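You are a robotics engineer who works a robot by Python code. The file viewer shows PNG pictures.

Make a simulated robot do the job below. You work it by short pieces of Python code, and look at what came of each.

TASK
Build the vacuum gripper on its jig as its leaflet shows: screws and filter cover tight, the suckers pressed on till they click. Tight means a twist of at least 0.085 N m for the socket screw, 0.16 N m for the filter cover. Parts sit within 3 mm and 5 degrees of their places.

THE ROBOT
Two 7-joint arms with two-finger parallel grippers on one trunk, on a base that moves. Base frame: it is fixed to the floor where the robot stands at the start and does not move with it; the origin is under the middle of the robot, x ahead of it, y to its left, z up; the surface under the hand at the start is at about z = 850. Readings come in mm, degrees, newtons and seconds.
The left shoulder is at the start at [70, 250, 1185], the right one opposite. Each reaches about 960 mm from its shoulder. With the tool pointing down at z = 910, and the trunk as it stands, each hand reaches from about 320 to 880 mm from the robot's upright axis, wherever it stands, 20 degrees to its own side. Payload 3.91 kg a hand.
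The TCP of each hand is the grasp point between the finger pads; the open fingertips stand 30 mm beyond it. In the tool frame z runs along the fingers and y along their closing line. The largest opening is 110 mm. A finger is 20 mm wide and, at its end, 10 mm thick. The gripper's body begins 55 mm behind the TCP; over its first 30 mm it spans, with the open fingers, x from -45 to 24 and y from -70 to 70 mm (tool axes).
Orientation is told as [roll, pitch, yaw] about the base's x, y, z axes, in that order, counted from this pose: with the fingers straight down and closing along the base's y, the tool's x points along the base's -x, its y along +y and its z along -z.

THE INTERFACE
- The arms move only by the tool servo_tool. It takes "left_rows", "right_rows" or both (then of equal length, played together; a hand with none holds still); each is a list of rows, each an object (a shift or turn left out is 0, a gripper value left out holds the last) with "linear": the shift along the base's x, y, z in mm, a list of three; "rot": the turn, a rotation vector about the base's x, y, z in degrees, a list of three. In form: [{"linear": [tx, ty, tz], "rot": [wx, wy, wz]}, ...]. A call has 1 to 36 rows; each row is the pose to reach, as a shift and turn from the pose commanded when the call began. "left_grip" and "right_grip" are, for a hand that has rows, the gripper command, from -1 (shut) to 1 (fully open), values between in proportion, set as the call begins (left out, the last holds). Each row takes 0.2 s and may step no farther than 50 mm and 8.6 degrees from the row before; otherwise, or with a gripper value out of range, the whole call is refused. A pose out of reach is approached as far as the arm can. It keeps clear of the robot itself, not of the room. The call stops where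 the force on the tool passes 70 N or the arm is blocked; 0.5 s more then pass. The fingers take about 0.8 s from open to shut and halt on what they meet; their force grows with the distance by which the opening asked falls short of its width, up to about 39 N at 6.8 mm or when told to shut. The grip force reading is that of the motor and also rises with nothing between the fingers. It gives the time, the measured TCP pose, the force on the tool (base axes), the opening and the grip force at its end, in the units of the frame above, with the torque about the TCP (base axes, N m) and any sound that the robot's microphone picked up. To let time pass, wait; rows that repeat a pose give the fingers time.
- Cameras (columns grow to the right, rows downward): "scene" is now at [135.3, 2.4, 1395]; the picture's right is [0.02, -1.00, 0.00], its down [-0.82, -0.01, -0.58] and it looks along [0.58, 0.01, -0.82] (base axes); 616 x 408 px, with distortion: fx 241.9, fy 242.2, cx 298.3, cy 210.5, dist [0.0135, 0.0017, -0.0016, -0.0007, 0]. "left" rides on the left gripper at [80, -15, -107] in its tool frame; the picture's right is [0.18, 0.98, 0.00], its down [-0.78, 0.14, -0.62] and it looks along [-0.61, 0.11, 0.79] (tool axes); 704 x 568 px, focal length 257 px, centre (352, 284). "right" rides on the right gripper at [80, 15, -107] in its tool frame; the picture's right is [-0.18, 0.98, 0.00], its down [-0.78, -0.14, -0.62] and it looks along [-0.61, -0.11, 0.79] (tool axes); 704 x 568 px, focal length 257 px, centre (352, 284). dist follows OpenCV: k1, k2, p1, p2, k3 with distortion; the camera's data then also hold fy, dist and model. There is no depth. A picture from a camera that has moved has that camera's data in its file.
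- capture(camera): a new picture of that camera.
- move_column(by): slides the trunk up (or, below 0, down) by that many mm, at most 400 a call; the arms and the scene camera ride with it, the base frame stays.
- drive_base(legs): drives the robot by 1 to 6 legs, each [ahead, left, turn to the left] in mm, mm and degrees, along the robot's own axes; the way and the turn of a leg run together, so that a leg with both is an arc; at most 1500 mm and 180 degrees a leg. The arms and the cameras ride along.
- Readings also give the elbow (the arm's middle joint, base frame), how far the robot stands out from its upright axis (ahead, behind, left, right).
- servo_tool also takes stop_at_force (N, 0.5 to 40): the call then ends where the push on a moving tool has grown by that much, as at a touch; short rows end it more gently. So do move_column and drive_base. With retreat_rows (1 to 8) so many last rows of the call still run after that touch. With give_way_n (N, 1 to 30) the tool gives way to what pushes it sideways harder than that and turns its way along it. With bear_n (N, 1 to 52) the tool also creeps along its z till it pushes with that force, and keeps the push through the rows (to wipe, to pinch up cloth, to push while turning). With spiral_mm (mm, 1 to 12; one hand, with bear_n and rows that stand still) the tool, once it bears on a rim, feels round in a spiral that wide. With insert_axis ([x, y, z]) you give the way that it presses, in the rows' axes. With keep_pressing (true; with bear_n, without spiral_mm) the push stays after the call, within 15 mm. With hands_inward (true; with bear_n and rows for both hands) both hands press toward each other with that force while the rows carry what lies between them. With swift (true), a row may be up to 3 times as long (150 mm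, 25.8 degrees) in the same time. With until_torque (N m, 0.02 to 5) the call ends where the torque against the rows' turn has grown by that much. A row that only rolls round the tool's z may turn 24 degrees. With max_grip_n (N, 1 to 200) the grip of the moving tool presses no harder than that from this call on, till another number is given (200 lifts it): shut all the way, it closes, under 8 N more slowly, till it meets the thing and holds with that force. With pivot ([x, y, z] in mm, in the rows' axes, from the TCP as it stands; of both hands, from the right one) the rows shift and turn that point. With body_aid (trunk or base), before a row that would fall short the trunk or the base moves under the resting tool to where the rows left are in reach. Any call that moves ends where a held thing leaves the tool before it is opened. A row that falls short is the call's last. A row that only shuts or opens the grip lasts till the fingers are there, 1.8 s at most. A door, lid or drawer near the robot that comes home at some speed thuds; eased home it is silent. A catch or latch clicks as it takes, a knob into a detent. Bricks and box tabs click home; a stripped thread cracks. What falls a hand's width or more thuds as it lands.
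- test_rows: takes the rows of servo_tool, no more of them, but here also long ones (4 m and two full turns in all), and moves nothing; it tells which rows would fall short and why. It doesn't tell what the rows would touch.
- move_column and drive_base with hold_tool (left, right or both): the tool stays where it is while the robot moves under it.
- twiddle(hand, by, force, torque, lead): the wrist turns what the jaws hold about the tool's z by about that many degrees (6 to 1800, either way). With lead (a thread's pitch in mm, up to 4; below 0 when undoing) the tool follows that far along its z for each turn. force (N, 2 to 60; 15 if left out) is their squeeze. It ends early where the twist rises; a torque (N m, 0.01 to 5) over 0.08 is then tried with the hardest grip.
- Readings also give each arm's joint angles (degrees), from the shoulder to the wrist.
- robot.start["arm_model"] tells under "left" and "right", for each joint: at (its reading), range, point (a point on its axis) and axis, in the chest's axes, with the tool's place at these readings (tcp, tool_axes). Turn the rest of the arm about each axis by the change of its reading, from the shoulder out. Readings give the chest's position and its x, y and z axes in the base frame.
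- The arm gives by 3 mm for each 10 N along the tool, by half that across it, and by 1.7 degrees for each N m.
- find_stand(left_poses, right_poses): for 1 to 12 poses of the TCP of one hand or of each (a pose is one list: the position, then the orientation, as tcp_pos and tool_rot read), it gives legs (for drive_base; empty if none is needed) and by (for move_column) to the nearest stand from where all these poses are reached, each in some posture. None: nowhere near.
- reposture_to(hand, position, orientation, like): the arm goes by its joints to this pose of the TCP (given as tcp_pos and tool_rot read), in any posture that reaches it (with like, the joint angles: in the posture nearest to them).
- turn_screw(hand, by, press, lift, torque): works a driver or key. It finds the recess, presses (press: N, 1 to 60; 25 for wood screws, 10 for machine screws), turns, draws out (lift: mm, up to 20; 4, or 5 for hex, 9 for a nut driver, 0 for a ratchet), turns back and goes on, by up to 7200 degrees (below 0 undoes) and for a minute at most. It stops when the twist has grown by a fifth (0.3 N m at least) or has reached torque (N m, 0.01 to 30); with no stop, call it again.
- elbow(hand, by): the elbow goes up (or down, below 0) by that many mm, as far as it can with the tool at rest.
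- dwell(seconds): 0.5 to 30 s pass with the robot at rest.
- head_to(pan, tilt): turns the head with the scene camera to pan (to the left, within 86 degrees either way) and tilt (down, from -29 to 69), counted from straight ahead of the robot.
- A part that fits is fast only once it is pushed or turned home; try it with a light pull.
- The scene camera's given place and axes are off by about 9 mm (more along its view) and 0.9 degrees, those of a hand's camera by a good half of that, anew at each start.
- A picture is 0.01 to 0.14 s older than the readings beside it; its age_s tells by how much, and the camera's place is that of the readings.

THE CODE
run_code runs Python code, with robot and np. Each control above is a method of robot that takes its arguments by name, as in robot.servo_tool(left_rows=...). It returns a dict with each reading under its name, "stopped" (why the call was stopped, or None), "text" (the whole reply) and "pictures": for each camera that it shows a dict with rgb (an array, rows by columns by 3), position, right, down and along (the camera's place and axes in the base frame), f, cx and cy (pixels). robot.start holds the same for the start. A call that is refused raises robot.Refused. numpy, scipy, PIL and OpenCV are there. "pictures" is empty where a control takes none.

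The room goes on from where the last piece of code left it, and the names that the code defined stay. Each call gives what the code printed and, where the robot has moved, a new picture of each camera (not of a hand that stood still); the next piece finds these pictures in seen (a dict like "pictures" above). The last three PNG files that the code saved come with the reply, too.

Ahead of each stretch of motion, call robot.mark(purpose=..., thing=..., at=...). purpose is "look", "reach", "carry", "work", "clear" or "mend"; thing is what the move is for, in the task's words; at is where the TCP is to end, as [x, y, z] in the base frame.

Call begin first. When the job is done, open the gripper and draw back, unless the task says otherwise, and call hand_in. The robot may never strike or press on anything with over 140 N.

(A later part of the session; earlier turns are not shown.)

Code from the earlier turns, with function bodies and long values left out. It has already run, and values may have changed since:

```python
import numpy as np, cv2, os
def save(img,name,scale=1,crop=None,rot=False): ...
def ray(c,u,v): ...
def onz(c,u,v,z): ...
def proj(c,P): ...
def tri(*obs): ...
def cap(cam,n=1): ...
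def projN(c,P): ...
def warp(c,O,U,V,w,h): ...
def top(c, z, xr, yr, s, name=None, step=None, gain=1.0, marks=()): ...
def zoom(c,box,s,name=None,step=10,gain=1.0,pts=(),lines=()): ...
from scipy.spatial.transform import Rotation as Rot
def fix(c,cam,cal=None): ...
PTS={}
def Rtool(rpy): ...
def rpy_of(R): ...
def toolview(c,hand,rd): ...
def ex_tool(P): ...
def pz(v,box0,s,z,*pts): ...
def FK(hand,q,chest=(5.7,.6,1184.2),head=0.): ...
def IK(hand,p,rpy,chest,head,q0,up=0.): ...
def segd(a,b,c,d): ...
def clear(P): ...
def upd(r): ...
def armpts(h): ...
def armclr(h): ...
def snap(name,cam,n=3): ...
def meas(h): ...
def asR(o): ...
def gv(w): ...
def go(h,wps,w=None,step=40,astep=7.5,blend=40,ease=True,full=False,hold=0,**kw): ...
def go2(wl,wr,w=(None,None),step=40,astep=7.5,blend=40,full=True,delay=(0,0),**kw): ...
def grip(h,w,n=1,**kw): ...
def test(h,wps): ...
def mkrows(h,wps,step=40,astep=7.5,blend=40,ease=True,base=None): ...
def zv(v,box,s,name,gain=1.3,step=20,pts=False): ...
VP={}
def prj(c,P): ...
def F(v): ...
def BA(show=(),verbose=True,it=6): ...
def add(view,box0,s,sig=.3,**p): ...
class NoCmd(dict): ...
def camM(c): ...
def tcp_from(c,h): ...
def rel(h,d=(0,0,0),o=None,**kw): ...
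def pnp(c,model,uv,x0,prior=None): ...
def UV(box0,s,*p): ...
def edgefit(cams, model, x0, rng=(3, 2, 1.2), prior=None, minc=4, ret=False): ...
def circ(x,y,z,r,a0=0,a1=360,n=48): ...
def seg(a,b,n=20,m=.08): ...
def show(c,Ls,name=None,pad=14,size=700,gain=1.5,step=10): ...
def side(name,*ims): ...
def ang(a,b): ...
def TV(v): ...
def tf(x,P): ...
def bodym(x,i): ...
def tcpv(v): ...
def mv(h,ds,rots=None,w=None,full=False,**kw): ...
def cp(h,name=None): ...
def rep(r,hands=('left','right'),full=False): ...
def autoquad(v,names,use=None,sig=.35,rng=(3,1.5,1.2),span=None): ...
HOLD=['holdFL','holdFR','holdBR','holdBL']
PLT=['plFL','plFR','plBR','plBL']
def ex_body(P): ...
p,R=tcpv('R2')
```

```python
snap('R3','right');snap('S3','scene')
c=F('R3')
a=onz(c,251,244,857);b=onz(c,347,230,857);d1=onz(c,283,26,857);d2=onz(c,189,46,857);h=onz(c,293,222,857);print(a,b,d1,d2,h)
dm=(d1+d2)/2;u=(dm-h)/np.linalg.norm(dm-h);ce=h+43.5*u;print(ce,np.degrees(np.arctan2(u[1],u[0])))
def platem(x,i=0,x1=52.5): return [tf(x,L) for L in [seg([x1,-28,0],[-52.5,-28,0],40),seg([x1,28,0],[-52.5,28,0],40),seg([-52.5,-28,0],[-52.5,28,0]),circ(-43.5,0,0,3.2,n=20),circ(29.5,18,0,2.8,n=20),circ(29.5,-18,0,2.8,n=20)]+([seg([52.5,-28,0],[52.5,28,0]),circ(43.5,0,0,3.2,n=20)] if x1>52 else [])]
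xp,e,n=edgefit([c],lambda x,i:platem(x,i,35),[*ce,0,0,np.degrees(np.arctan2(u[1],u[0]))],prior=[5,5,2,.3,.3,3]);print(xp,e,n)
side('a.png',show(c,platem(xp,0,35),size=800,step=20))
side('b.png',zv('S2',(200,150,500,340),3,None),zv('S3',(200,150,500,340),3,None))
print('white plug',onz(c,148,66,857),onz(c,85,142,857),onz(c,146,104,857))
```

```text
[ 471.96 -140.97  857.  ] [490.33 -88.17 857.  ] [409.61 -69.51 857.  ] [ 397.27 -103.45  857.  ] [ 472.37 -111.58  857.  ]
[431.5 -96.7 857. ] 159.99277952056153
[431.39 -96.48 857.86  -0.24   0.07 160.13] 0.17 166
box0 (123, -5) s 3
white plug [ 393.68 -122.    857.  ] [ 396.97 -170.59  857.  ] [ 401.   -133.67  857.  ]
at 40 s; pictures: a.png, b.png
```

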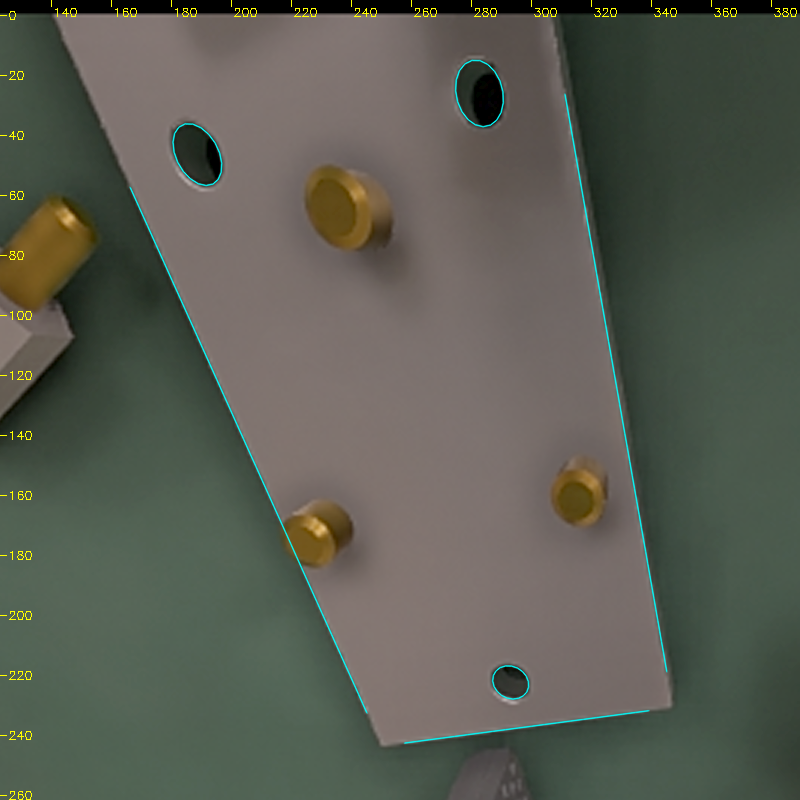

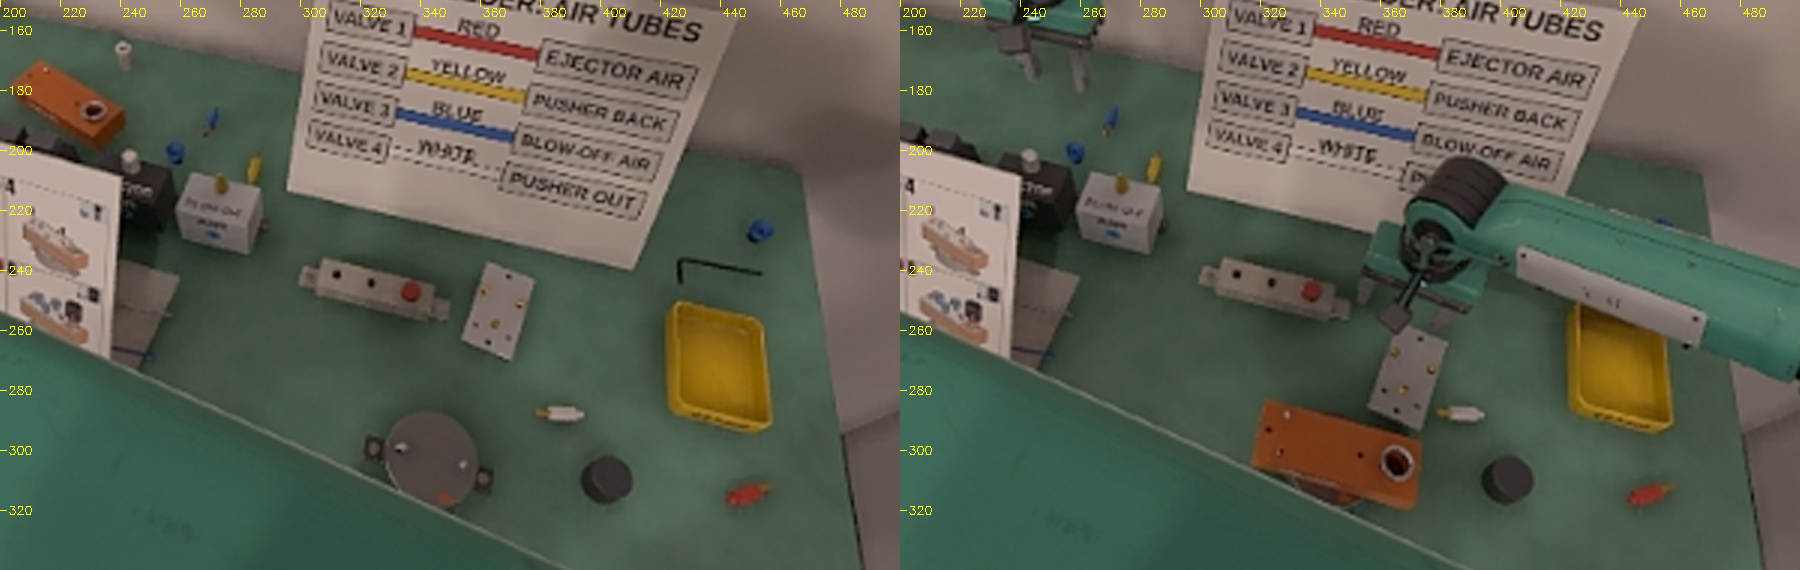

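```python
robot.mark(purpose="mend",thing="sucker plate",at=[436.1,-98.2,881])
p,R=meas('right')
r=go('right',[(p+[0,0,30],None),([436.1,-97.6,910],-19.9),([436.1,-97.6,884],None)],w=68,step=22,blend=12);cp('right','R4');
```

```text
t 42.3 stopped: None {}
  right [436.4, -100.0, 883.6] [-0.1, -0.1, -19.7] F [0.0, 0.5, 0.0] T [-0.01, -0.01, 0.0] w 67.9 0.0
  cam-tcp [434.46 -98.62 884.8 ] [ -0.11  -0.19 -19.79]
at 42 s; pictures: scene, right
```

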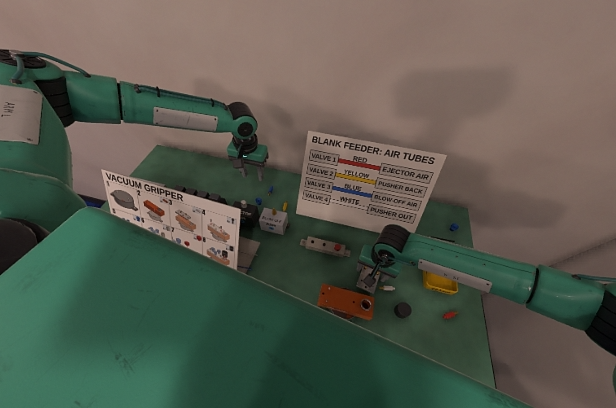

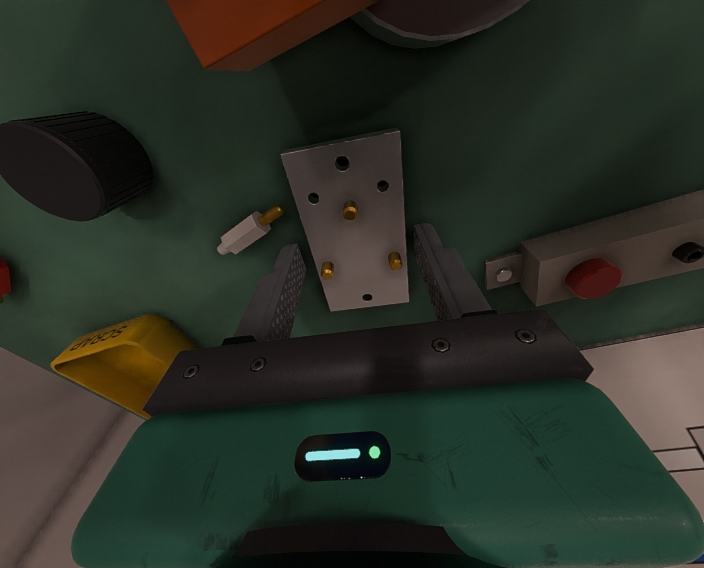

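```python
xp,e,n=edgefit([TV('R4')],platem,[5,0,27,0,0,0],rng=(5,2,1.2),prior=[5,5,5,.3,.3,3]);print(xp,e,n)
robot.mark(purpose="reach",thing="sucker plate",at=[436.1,-98.2,881])
r=mv('right',[(0,0.3,-1.5),(0,0.6,-2.8)])
r=grip('right',0);snap('R5','right')
xp,e,n=edgefit([TV('R5')],platem,xp-[0,xp[1],3,0,0,0],rng=(4,2,1.2),prior=[5,5,5,.3,.3,3]);print(xp,e,n)
side('a.png',show(TV('R5'),platem(xp),size=900,step=20))
```

```text
[ 5.57  1.14 27.03 -0.13  0.16  0.24] 0.1 206
t 42.9 stopped: None {}
  right [435.1, -97.7, 880.0] [-0.1, -0.1, -19.7] F [1.2, -0.5, 0.0] T [0.0, -0.01, -0.04] w 67.9 0.0
t 44.0 stopped: None {'right_mean force': [0.17, -0.1, 0.18]}
  right [436.5, -98.8, 880.3] [0.2, 0.1, -19.7] F [0.1, 0.4, 0.6] T [0.03, -0.04, 0.01] w 55.2 39.1
[ 5.73 -0.16 24.09  0.   -0.    0.25] 0.14 206
box0 (232, 111) s 4
at 44 s; pictures: scene, right, a.png
```

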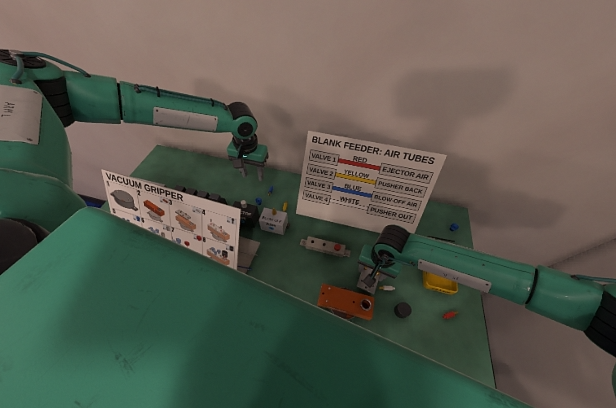

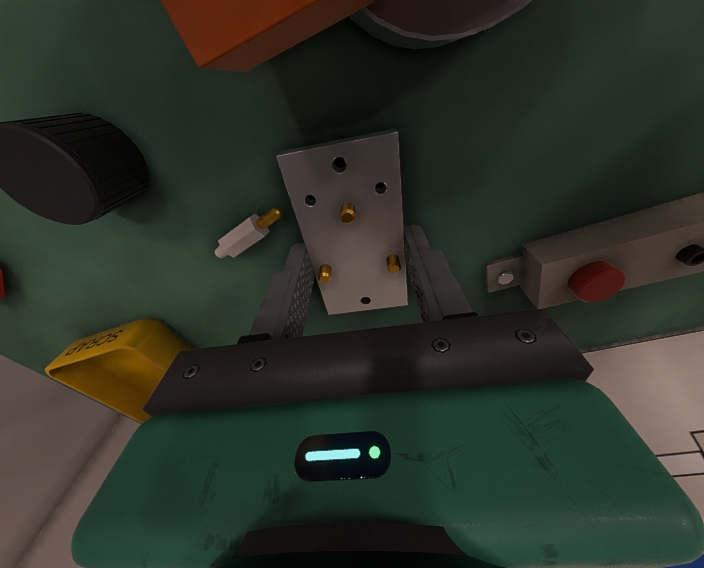

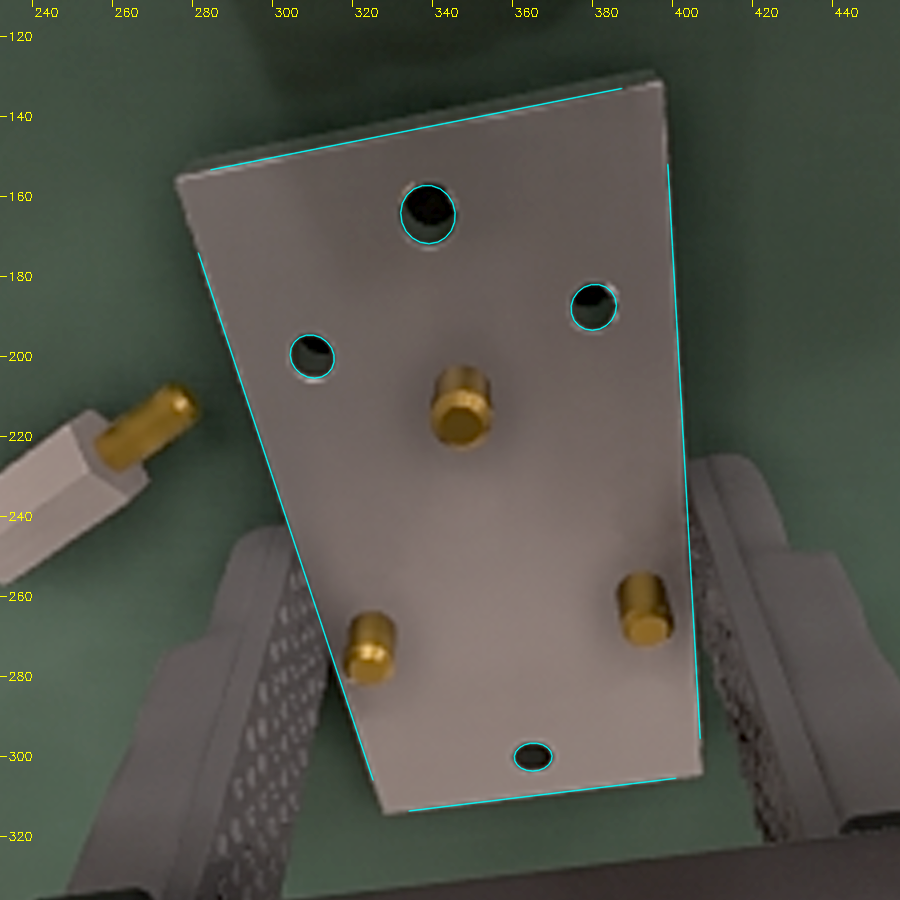

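```python
robot.mark(purpose="carry",thing="sucker plate",at=[332.7,4.5,940.2])
r=go('right',[([436,-98.5,980],None),([332.7,4.5,980],-99.1),([332.7,4.5,956],None)],step=28,blend=25,full=True);cp('right','R6')
xp,e,n=edgefit([TV('R6')],platem,xp,prior=[5,5,5,.5,2,3]);print(xp,e,n)
zv('R6',(240,110,460,340),5,'a.png',pts=True,gain=1.6)
```

```text
t 47.6 stopped: None {}
  right [332.2, 4.5, 955.7] [-0.5, 0.0, -99.4] F [1.0, 0.6, -2.1] T [0.03, 0.03, 0.0] w 55.2 38.7
    q [48.2, 24.0, -92.4, 118.3, -132.6, 91.3, -3.7] elbow [233.8, -352.0, 1153.2] clr 312 [210.0, -200.0]
  cam-tcp [330.11   4.9  957.04] [ -0.38  -0.02 -99.41]
[ 5.73 -0.15 24.14 -0.11 -0.03  0.2 ] 0.17 204
at 48 s; pictures: scene, right, a.png
```

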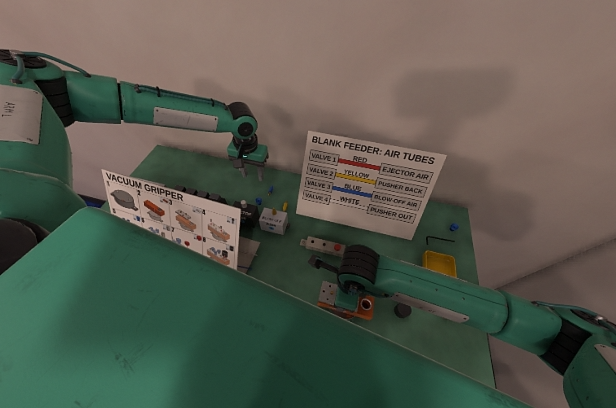

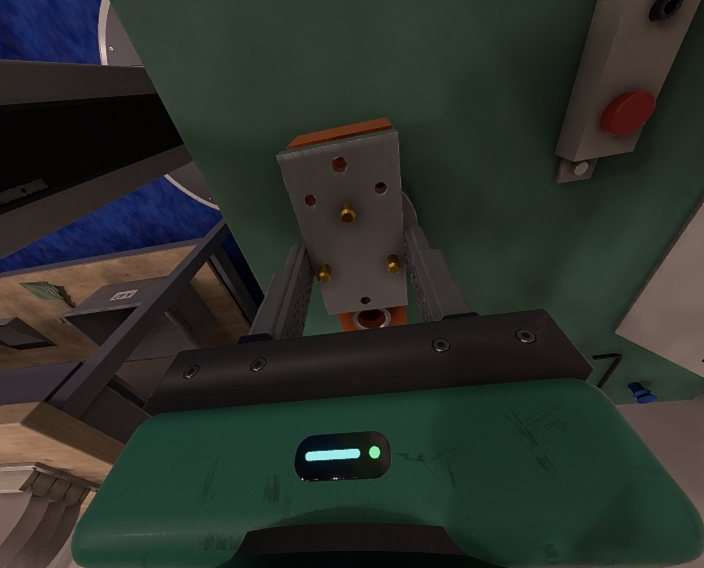

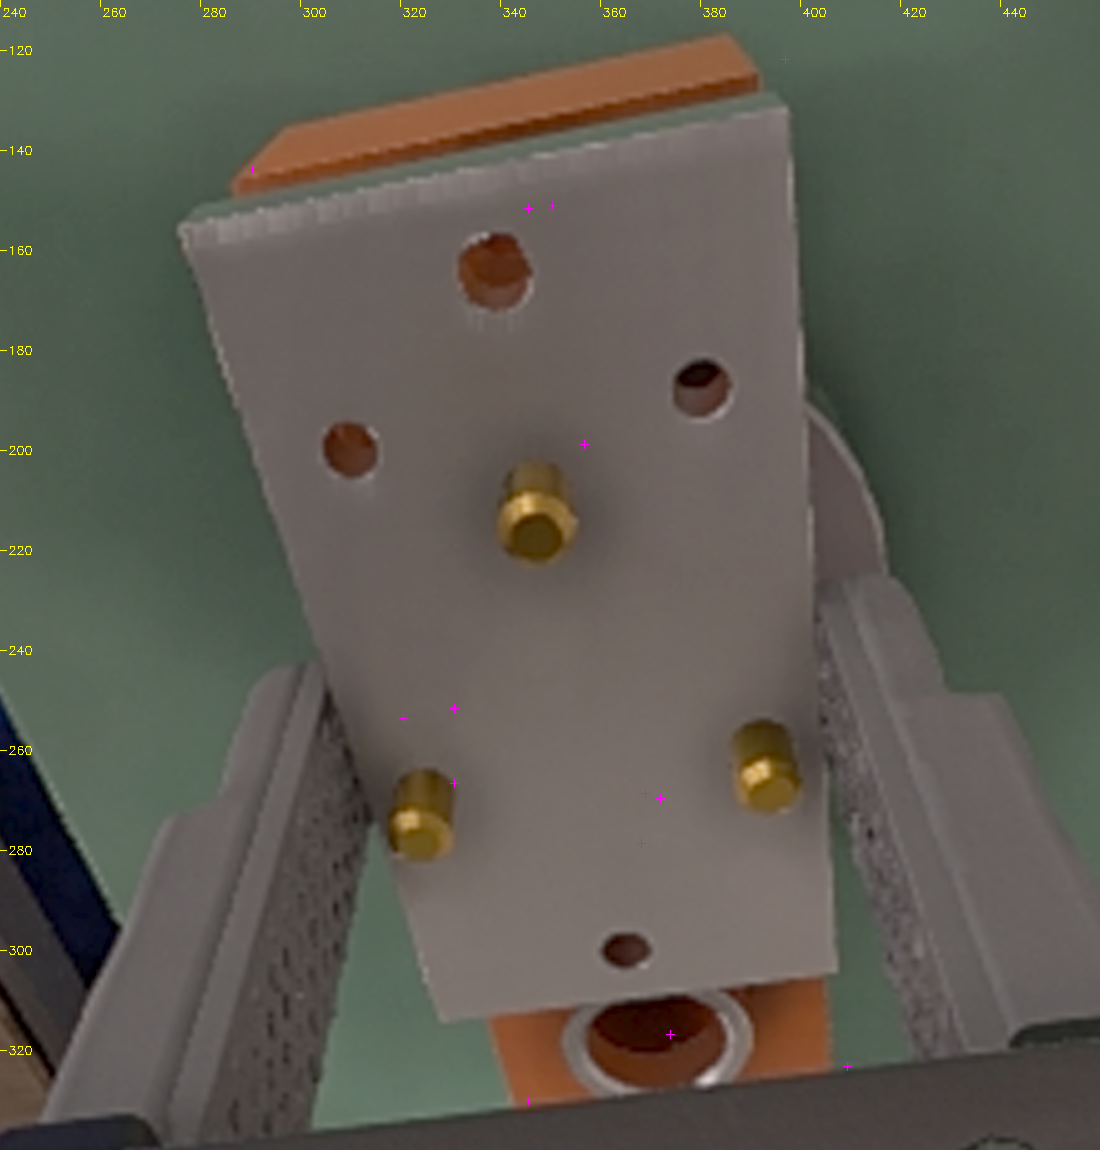

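```python
def bodym2(x,i=0): return [tf(x,L) for L in [seg([75,-28,0],[75,28,0]),seg([75,-28,30],[75,28,30]),seg([75,-28,0],[75,-28,30],10),seg([75,28,0],[75,28,30],10),seg([-52,-28,0],[-72,-28,0],10),seg([-52,28,0],[-72,28,0],10),circ(-53.5,0,-9,x[6],50,130,14),circ(-53.5,0,-9,x[6],230,310,14)]]
x0,e=pnp(TV('R6'),[[75,-28,0],[75,28,0],[75,-28,30],[75,28,30],[-53.5,0,-9]],UV((240,110),5,(232,181),(757,72),(287,127),(727,35),(658,1040)),[-17,0,46,0,0,0],prior=np.array([5,5,2,.4,.4,2]));print(x0,e)
xb,e,n=edgefit([TV('R6')],bodym2,[*x0,14],rng=(1.5,1.2),prior=[5,5,2,.4,.4,2,1]);print(xb,e,n)
tgt=tf(xb,np.array([[52,0,0.]]))[0];cur=tf(xp,np.array([[29.5,0,6.3]]))[0];p,R=meas('right')
print('shift',R@(tgt-cur),'yaw',-(xb[5]-xp[5]))
```

```text
[-17.26   0.3   48.    -0.45  -0.08  -0.15] 0.43701770332835416
[-17.11   0.19  46.42  -0.44   0.74  -0.16  15.2 ] 0.12 115
shift [ -0.11  -0.32 -15.29] yaw 0.35604426151201135
at 48 s; pictures: none, as the robot has not moved
```

```python
ds=[(-.1,-.3,-z) for z in np.arange(2,22.1,2)]
r=mv('right',ds,[(.2,0,.3)]*len(ds),stop_at_force=8);cp('right','R7')
zv('R7',(240,110,460,340),5,'a.png',gain=1.6)
```

```text
t 50.1 stopped: stopped in row 10 (right hand): the force on the tool changed by as much as was asked; the commanded pose now lies on the row's line, as far along as the tool got {}
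  right [332.0, 5.3, 942.8] [0.0, 0.0, -98.9] F [0.1, -0.8, 0.1] T [-0.04, -0.02, 0.03] w 55.2 38.6
  cam-tcp [332.13   5.3  943.52] [  0.02  -0.16 -98.94]
at 50 s; pictures: scene, right, a.png
```

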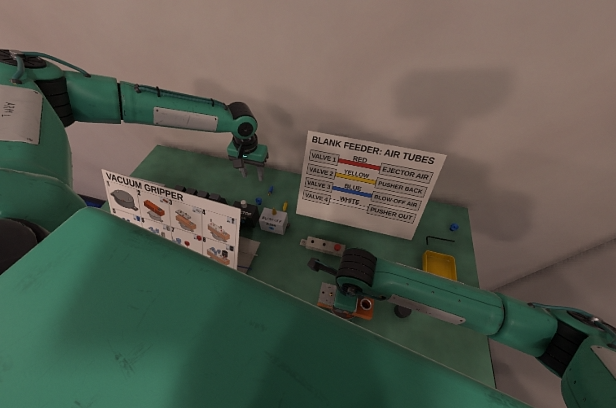

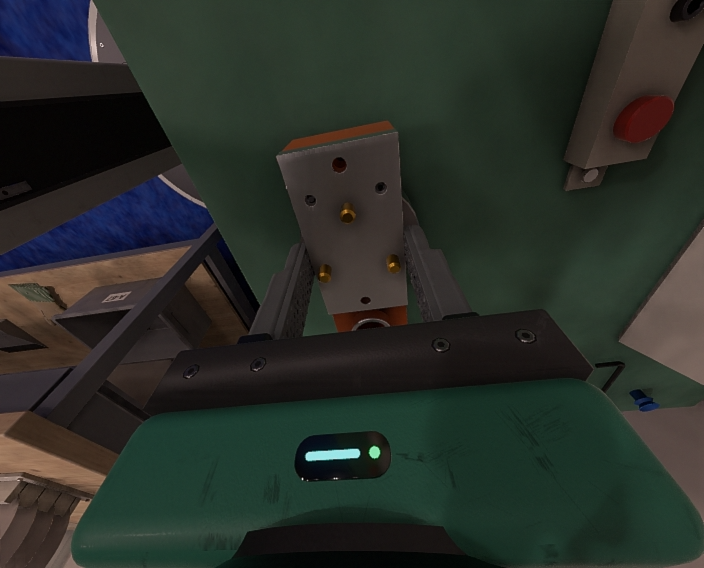

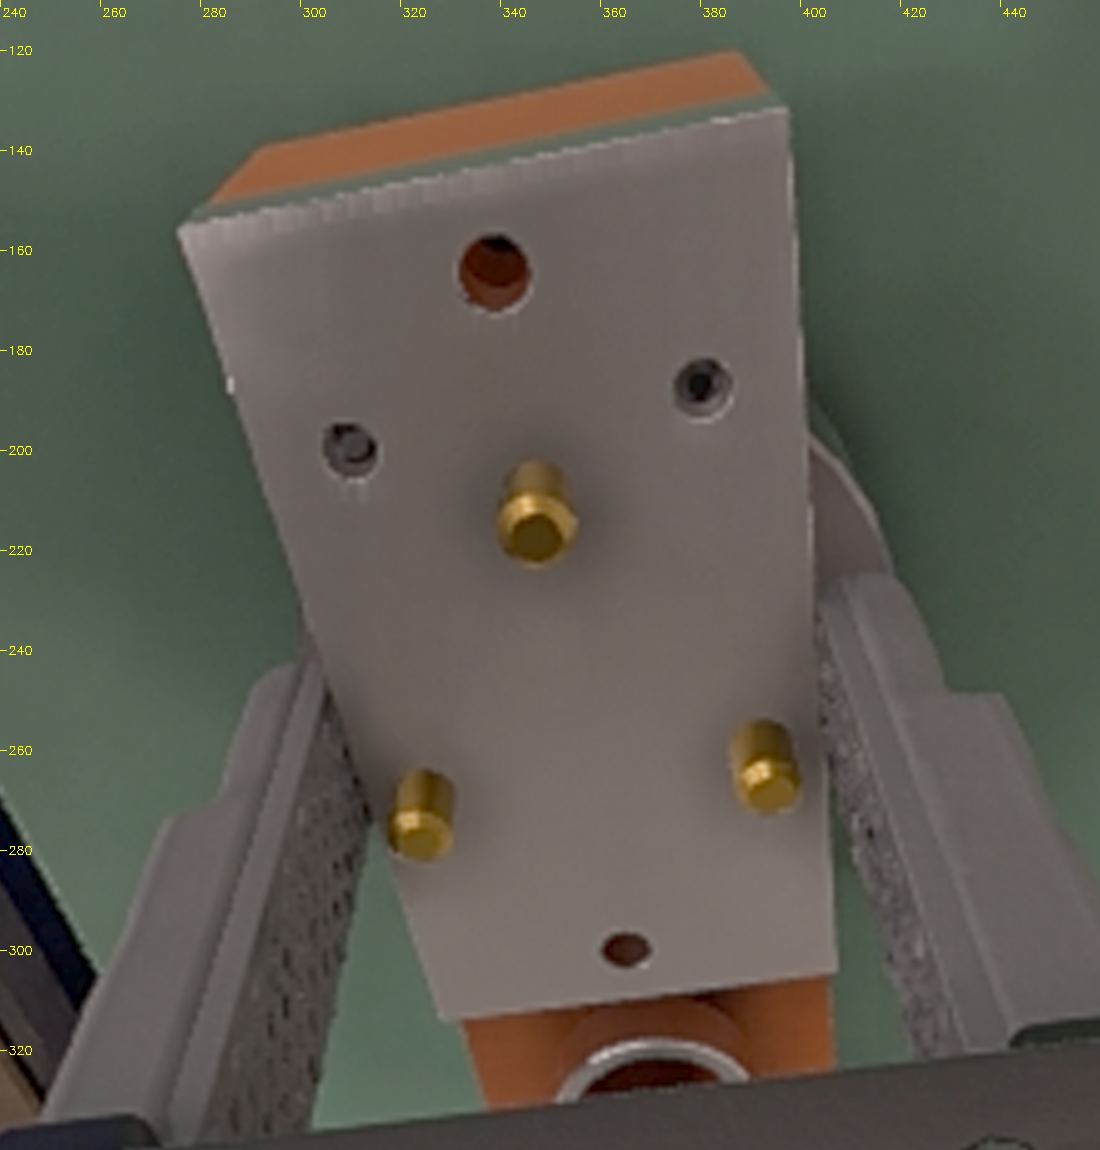

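```python
def bodym3(x,i=0): return [tf(x,L) for L in [seg([75,-28,30],[75,28,30]),seg([75,-28,3],[75,-28,30],10),seg([75,28,3],[75,28,30],10),seg([-36,-28,0],[-52,-28,0],14),seg([-36,28,0],[-52,28,0],14),circ(-53.5,0,-9,15,-60,60,14)]]
xb,e,n=edgefit([TV('R7')],bodym3,[-17,0,33,0,0,0],prior=[5,5,5,.2,.2,2]);print(xb,e,n)
robot.mark(purpose="work",thing="sucker plate",at=[332.2,5.2,941])
r=mv('right',[(0,0,-2.5),(0,0,-5),(0,0,-7.5),(0,0,-7.5),(0,0,-7.5)]);cp('right','R8')
xb,e,n=edgefit([TV('R8')],bodym3,[-17,0,32,0,0,0],prior=[5,5,5,.2,.2,2]);print(xb,e,n)
xp,e,n=edgefit([TV('R8')],platem,xp,prior=[5,5,5,.5,2,3]);print(xp,e,n)
side('a.png',zv('R7',(260,110,420,340),5,None,gain=1.6),zv('R8',(260,110,420,340),5,None,gain=1.6))
```

```text
[-17.16  -0.35  33.19  -0.1    0.91   0.03] 0.14 85
t 51.1 stopped: None {'right_mean force': [0.02, -3.84, 17.81]}
  right [331.8, 5.3, 942.8] [0.1, 0.0, -99.0] F [0.5, -4.5, 18.6] T [0.0, 0.08, 0.07] w 55.2 38.6
  cam-tcp [331.86   5.28 943.51] [  0.1   -0.17 -98.96]
[-17.14  -0.17  33.1   -0.05   0.83  -0.01] 0.12 86
[ 5.74 -0.14 24.09 -0.04  0.05  0.2 ] 0.15 205
at 51 s; pictures: scene, a.png
```

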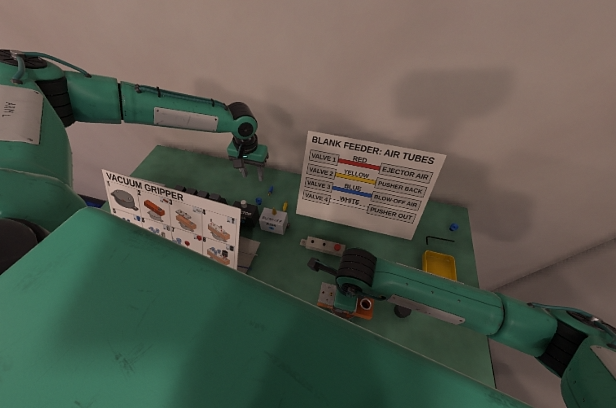

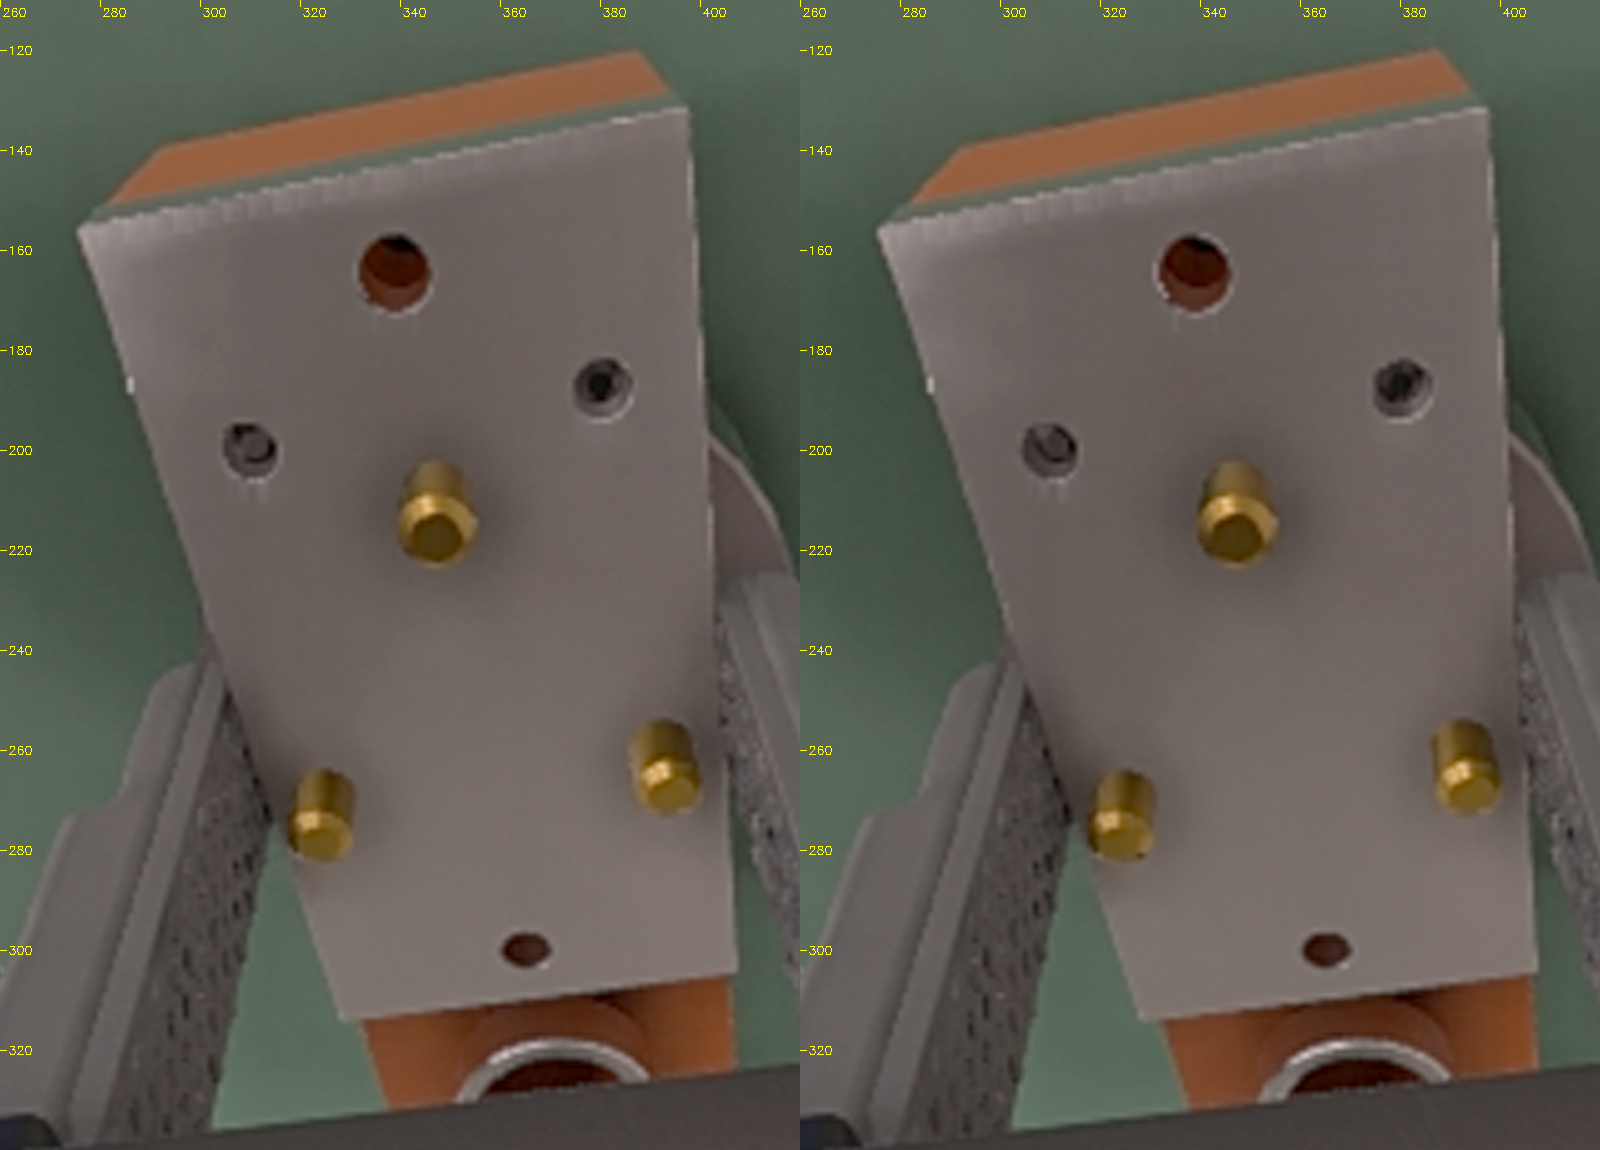

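```python
def drop(v,top,uv):
    c=F(v);zs=np.arange(0,45,.05);U=prj(c,np.array(top)-zs[:,None]*[0,0,1]);d=np.linalg.norm(U-uv,axis=1);return zs[d.argmin()].round(2),d.min().round(2)
for v in('L7','L0','L6'):
    a,b,c_=PTS['plFL'],PTS['plBL'],PTS['plFR']
    print(v,edgefit([F(v)],lambda x,i:[seg(a+[0,x[1],0],b+[0,x[1],0]),seg(a+[0,x[1],-x[0]],b+[0,x[1],-x[0]])],[7,0],rng=(1.5,1.2),minc=2))
print(drop('L0',PTS['plFL'],UV((0,20),6,(163,150))[0]),drop('L0',PTS['plBL'],UV((0,20),6,(266,700))[0]),drop('L7',PTS['plFL'],UV((464,0),4,(161,1083))[0]))
# ring size and height from the views of the body on the bench
rg=PTS['ring'];print(edgefit([F('L0'),F('L2'),F('L3')],lambda x,i:[circ(x[0],x[1],x[2],x[3]),circ(x[0],x[1],x[2],x[4])],[*rg,15,11.3],rng=(1.2,1.2)),PTS['h1'])
def bodym4(x,i=0): return bodym3(x)[:5]
print(edgefit([TV('R8')],bodym4,[-17,0,32,0,0,0],prior=[5,5,5,.2,.05,2]))
c=F('R8');o=onz(c,*UV((260,110),5,(1240-800,1039))[0],918.7);print(o)
```

```text
L7 (array([ 8.23, -0.22]), 0.08, 40)
L0 (array([ 8.36, -0.32]), 0.12, 40)
L6 (array([ 8.35, -0.17]), 0.13, 39)
(np.float64(6.15), np.float64(0.26)) (np.float64(8.05), np.float64(0.37)) (np.float64(6.05), np.float64(0.68))
(array([710.51, 422.77, 889.98,  14.82,  11.28]), 0.18, 283) [725.69 450.64 880.55]
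(array([-17.  ,  -0.17,  34.48,  -0.  ,  -0.  ,   0.04]), 0.12, 70)
[308.7 -45.3 918.7]
at 51 s; pictures: none, as the robot has not moved
```

```python
for n in('scr1','scr2','red'):
    vs=['R2','L6','L9','L0'];print(n,edgefit([F(v) for v in vs],lambda x,i:[circ(*x,*( [(20,160),(-60,60),(-60,60),(-150,-10)][i]),20)],[*PTS[n],4.5 if n!='red' else 11],rng=(1.5,1.2),prior=[.4,.4,.4,3]))
robot.mark(purpose="clear",thing="sucker plate",at=[332.2,5.2,975])
r=mv('right',[(0,0,4),(0,0,7),(0,0,7.5)],w=72)
robot.mark(purpose="reach",thing="socket screw",at=[513.1,55.2,901])
r=go('right',[([332,5.3,990],None),([420,30,990],None)],step=30,blend=30);cp('right','R9')
r=go('right',[([513.1,55.2,975],-99),([513.1,55.2,918],None)],w=24,step=30,blend=35,full=True);cp('right','R10')
zv('R9',(100,120,340,330),5,'a.png',gain=1.6)
zv('R10',(280,100,440,330),5,'b.png',gain=1.6,pts=True)
```

```text
scr1 (array([519.45,  94.7 , 875.94,   4.64]), 0.1, 84)
scr2 (array([513.05,  55.22, 876.1 ,   4.54]), 0.11, 84)
red (array([505.9 ,  10.8 , 879.52,  10.72]), 0.17, 84)
t 52.0 stopped: None {}
  right [331.7, 4.4, 942.8] [-0.1, 0.1, -99.0] F [0.7, -0.6, 0.5] T [-0.03, -0.02, 0.01] w 72.3 0.1
t 54.2 stopped: None {}
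  right [421.0, 31.3, 990.4] [-0.1, 0.1, -99.0] F [0.5, -0.4, 0.1] T [0.01, 0.01, 0.03] w 72.3 0.0
  cam-tcp [420.21  32.09 989.76] [ -0.22   0.14 -99.08]
t 56.7 stopped: None {}
  right [512.9, 53.9, 916.8] [-0.2, -0.1, -99.0] F [0.7, -0.2, 0.0] T [-0.01, -0.04, 0.0] w 24.0 0.1
    q [54.0, 6.5, -88.6, 82.2, -125.2, 82.7, -21.2] elbow [312.0, -253.8, 1165.4] clr 235 [220.0, -160.0]
  cam-tcp [511.99  53.86 918.45] [ -0.22  -0.07 -98.97]
at 57 s; pictures: scene, right, a.png, b.png
```

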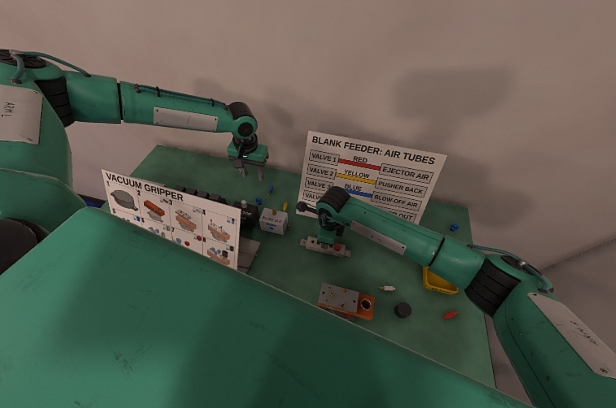

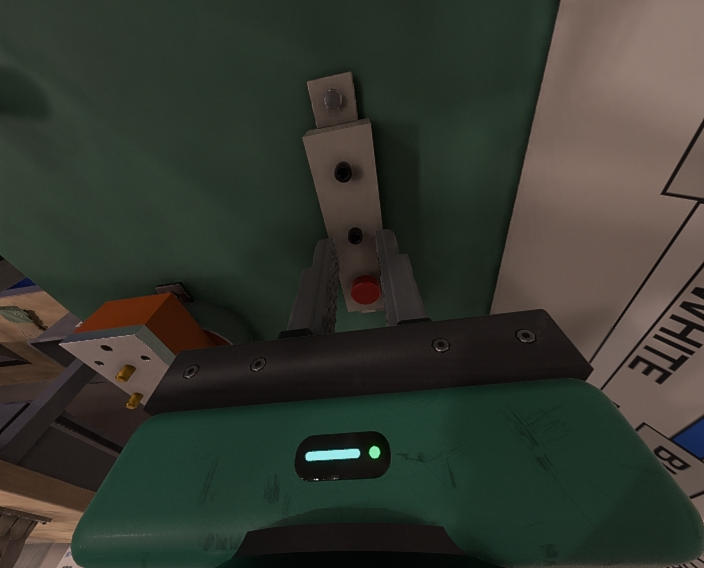

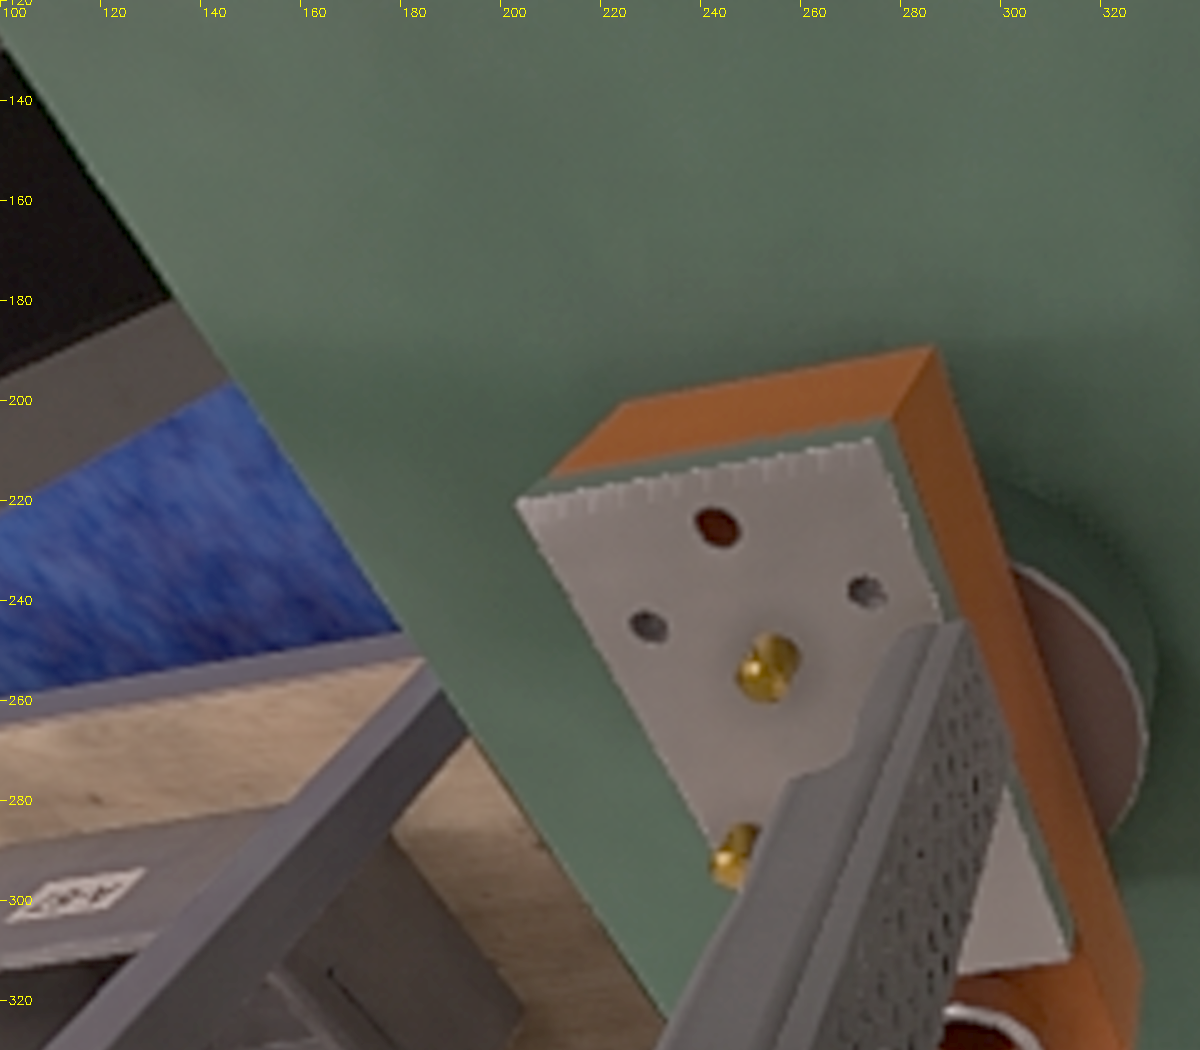

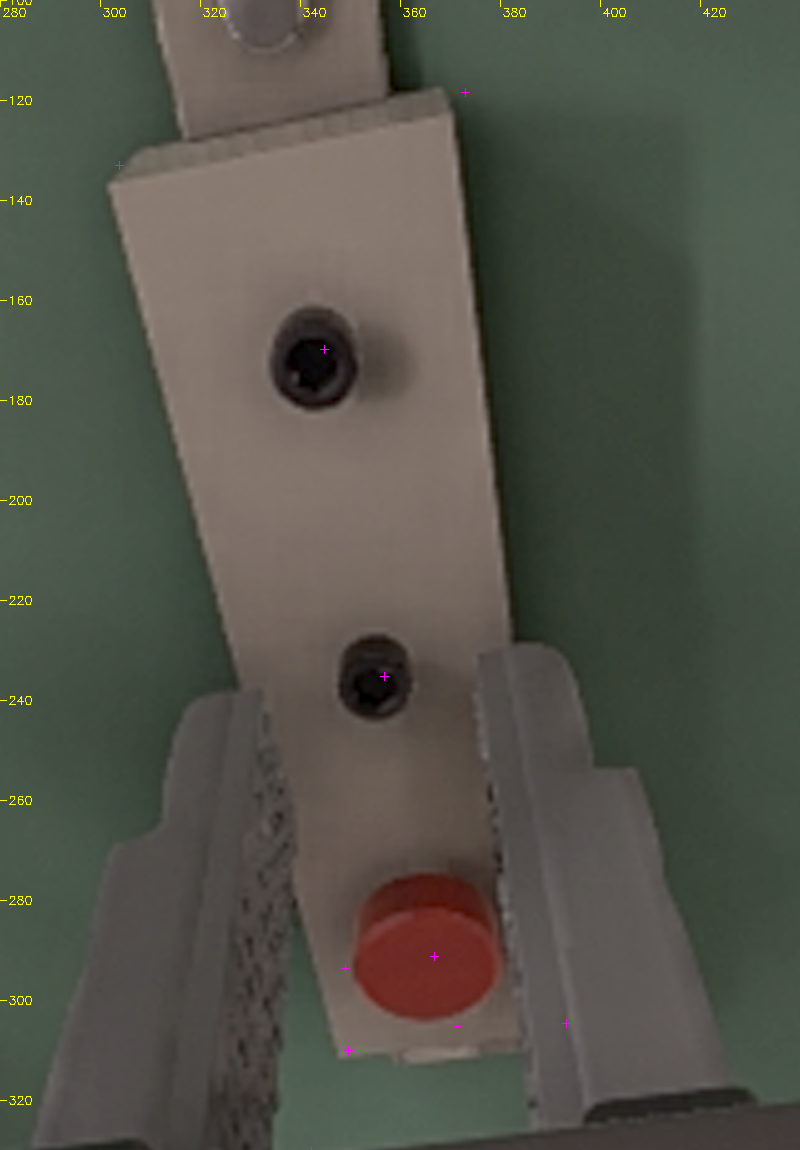

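```python
def holdm(x,i=0): return [tf(x,L) for L in [seg([65.4,-18,0],[65.4,18,0]),seg([65.4,-18,0],[22,-18,0],30),seg([65.4,18,0],[22,18,0],30),circ(x[6],x[7],-6,x[8],90,270,20),circ(x[6],x[7],-.3,x[8],-90,90,20),circ(-39.8,0,-9.5,x[9],90,270,20)]]
x0,e=pnp(TV('R10'),[[65.4,-18,0],[65.4,18,0],[-65.4,-18,0],[45,0,-6],[5,0,-6],[-39.8,0,-9.5]],UV((280,100),5,(107,184),(454,110),(338,1057),(314,367),(375,686),(427,961)),[-5,0,48,0,0,0],prior=np.array([5,5,5,.3,.3,2]));print(x0,e)
xh,e,n=edgefit([TV('R10')],holdm,[*x0,5,0,5,10.7],rng=(2,1.2),prior=[5,5,2,.2,.2,2,2,2,2,2]);print(xh,e,n)
s=tf(xh,np.array([[xh[6],xh[7],0]]))[0];p,R=meas('right');print(s,R@(s-[0,0,30]))
# barbs, from the pictures of the held plate
for uv in [(436,540),(323,838),(670,792)]:
    for hgt in (8,10):
        q=onz(TV('R7'),*UV((260,110),5,uv)[0],24.1-hgt);print(hgt,Rot.from_euler('xyz',xp[3:],degrees=True).inv().apply(q-xp[:3]),end=' ')
    print()
for uv in [(331,206),(313,544),(574,497)]:
    for hgt in (8,10):
        q=onz(F('R3'),*UV((123,-5),3,uv)[0],857.86+hgt);print(hgt,Rot.from_euler('z',160.13,degrees=True).inv().apply(q-[431.39,-96.48,857.86]),end=' ')
    print()
```

```text
[-4.89 -0.68 49.11  0.24  0.26  0.18] 0.41831122717199926
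[-4.82 -0.61 47.33  0.24  0.67  0.24  5.84  0.01  4.61 10.06] 0.07 150
[ 1.02 -0.58 47.26] [ -0.47   1.08 -17.26]
8 [20.21 -0.24 -7.97] 10 [21.1  -0.03 -9.97] 
8 [-14.32 -20.37  -8.02] 10 [-12.86 -19.83 -10.01] 
8 [-14.67  20.55  -7.98] 10 [-13.21  20.41  -9.98] 
8 [21.83  0.98  8.  ] 10 [21.66  0.29 10.  ] 
8 [-14.22  20.34   8.  ] 10 [-13.79  19.33  10.  ] 
8 [-13.6  -19.96   8.  ] 10 [-13.18 -20.31  10.  ]
at 57 s; pictures: none, as the robot has not moved
```

```python
r=mv('right',[(-.5,.9,-z) for z in (4,8,11,13,14.5,16,17.5,19,20.5,22)],stop_at_force=2.5);cp('right','R11')
xh,e,n=edgefit([TV('R11')],holdm,[-5.5,0,30.5,0,0,.2,5.5,0,4.6,10.3],rng=(4,2,1.2),prior=[5,5,2,.2,.2,2,2,2,2,2]);print(xh,e,n)
print(tf(xh,np.array([[xh[6],xh[7],0]]))[0])
side('a.png',show(TV('R11'),holdm(xh),size=1000,step=20,gain=1.8))
```

```text
t 58.7 stopped: stopped in row 8 (right hand): the force on the tool changed by as much as was asked; the commanded pose now lies on the row's line, as far along as the tool got {}
  right [513.5, 54.9, 901.9] [-0.2, -0.1, -99.0] F [-0.3, -0.8, 1.0] T [-0.01, 0.01, 0.0] w 24.0 0.1
  cam-tcp [511.44  55.94 904.04] [ -0.18  -0.14 -99.05]
[-5.79 -0.06 31.86 -0.02  0.82  0.23  5.74  0.01  4.66 10.32] 0.09 150
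[-0.05 -0.04 31.78]
box0 (217, 100) s 4
at 59 s; pictures: scene, right, a.png
```

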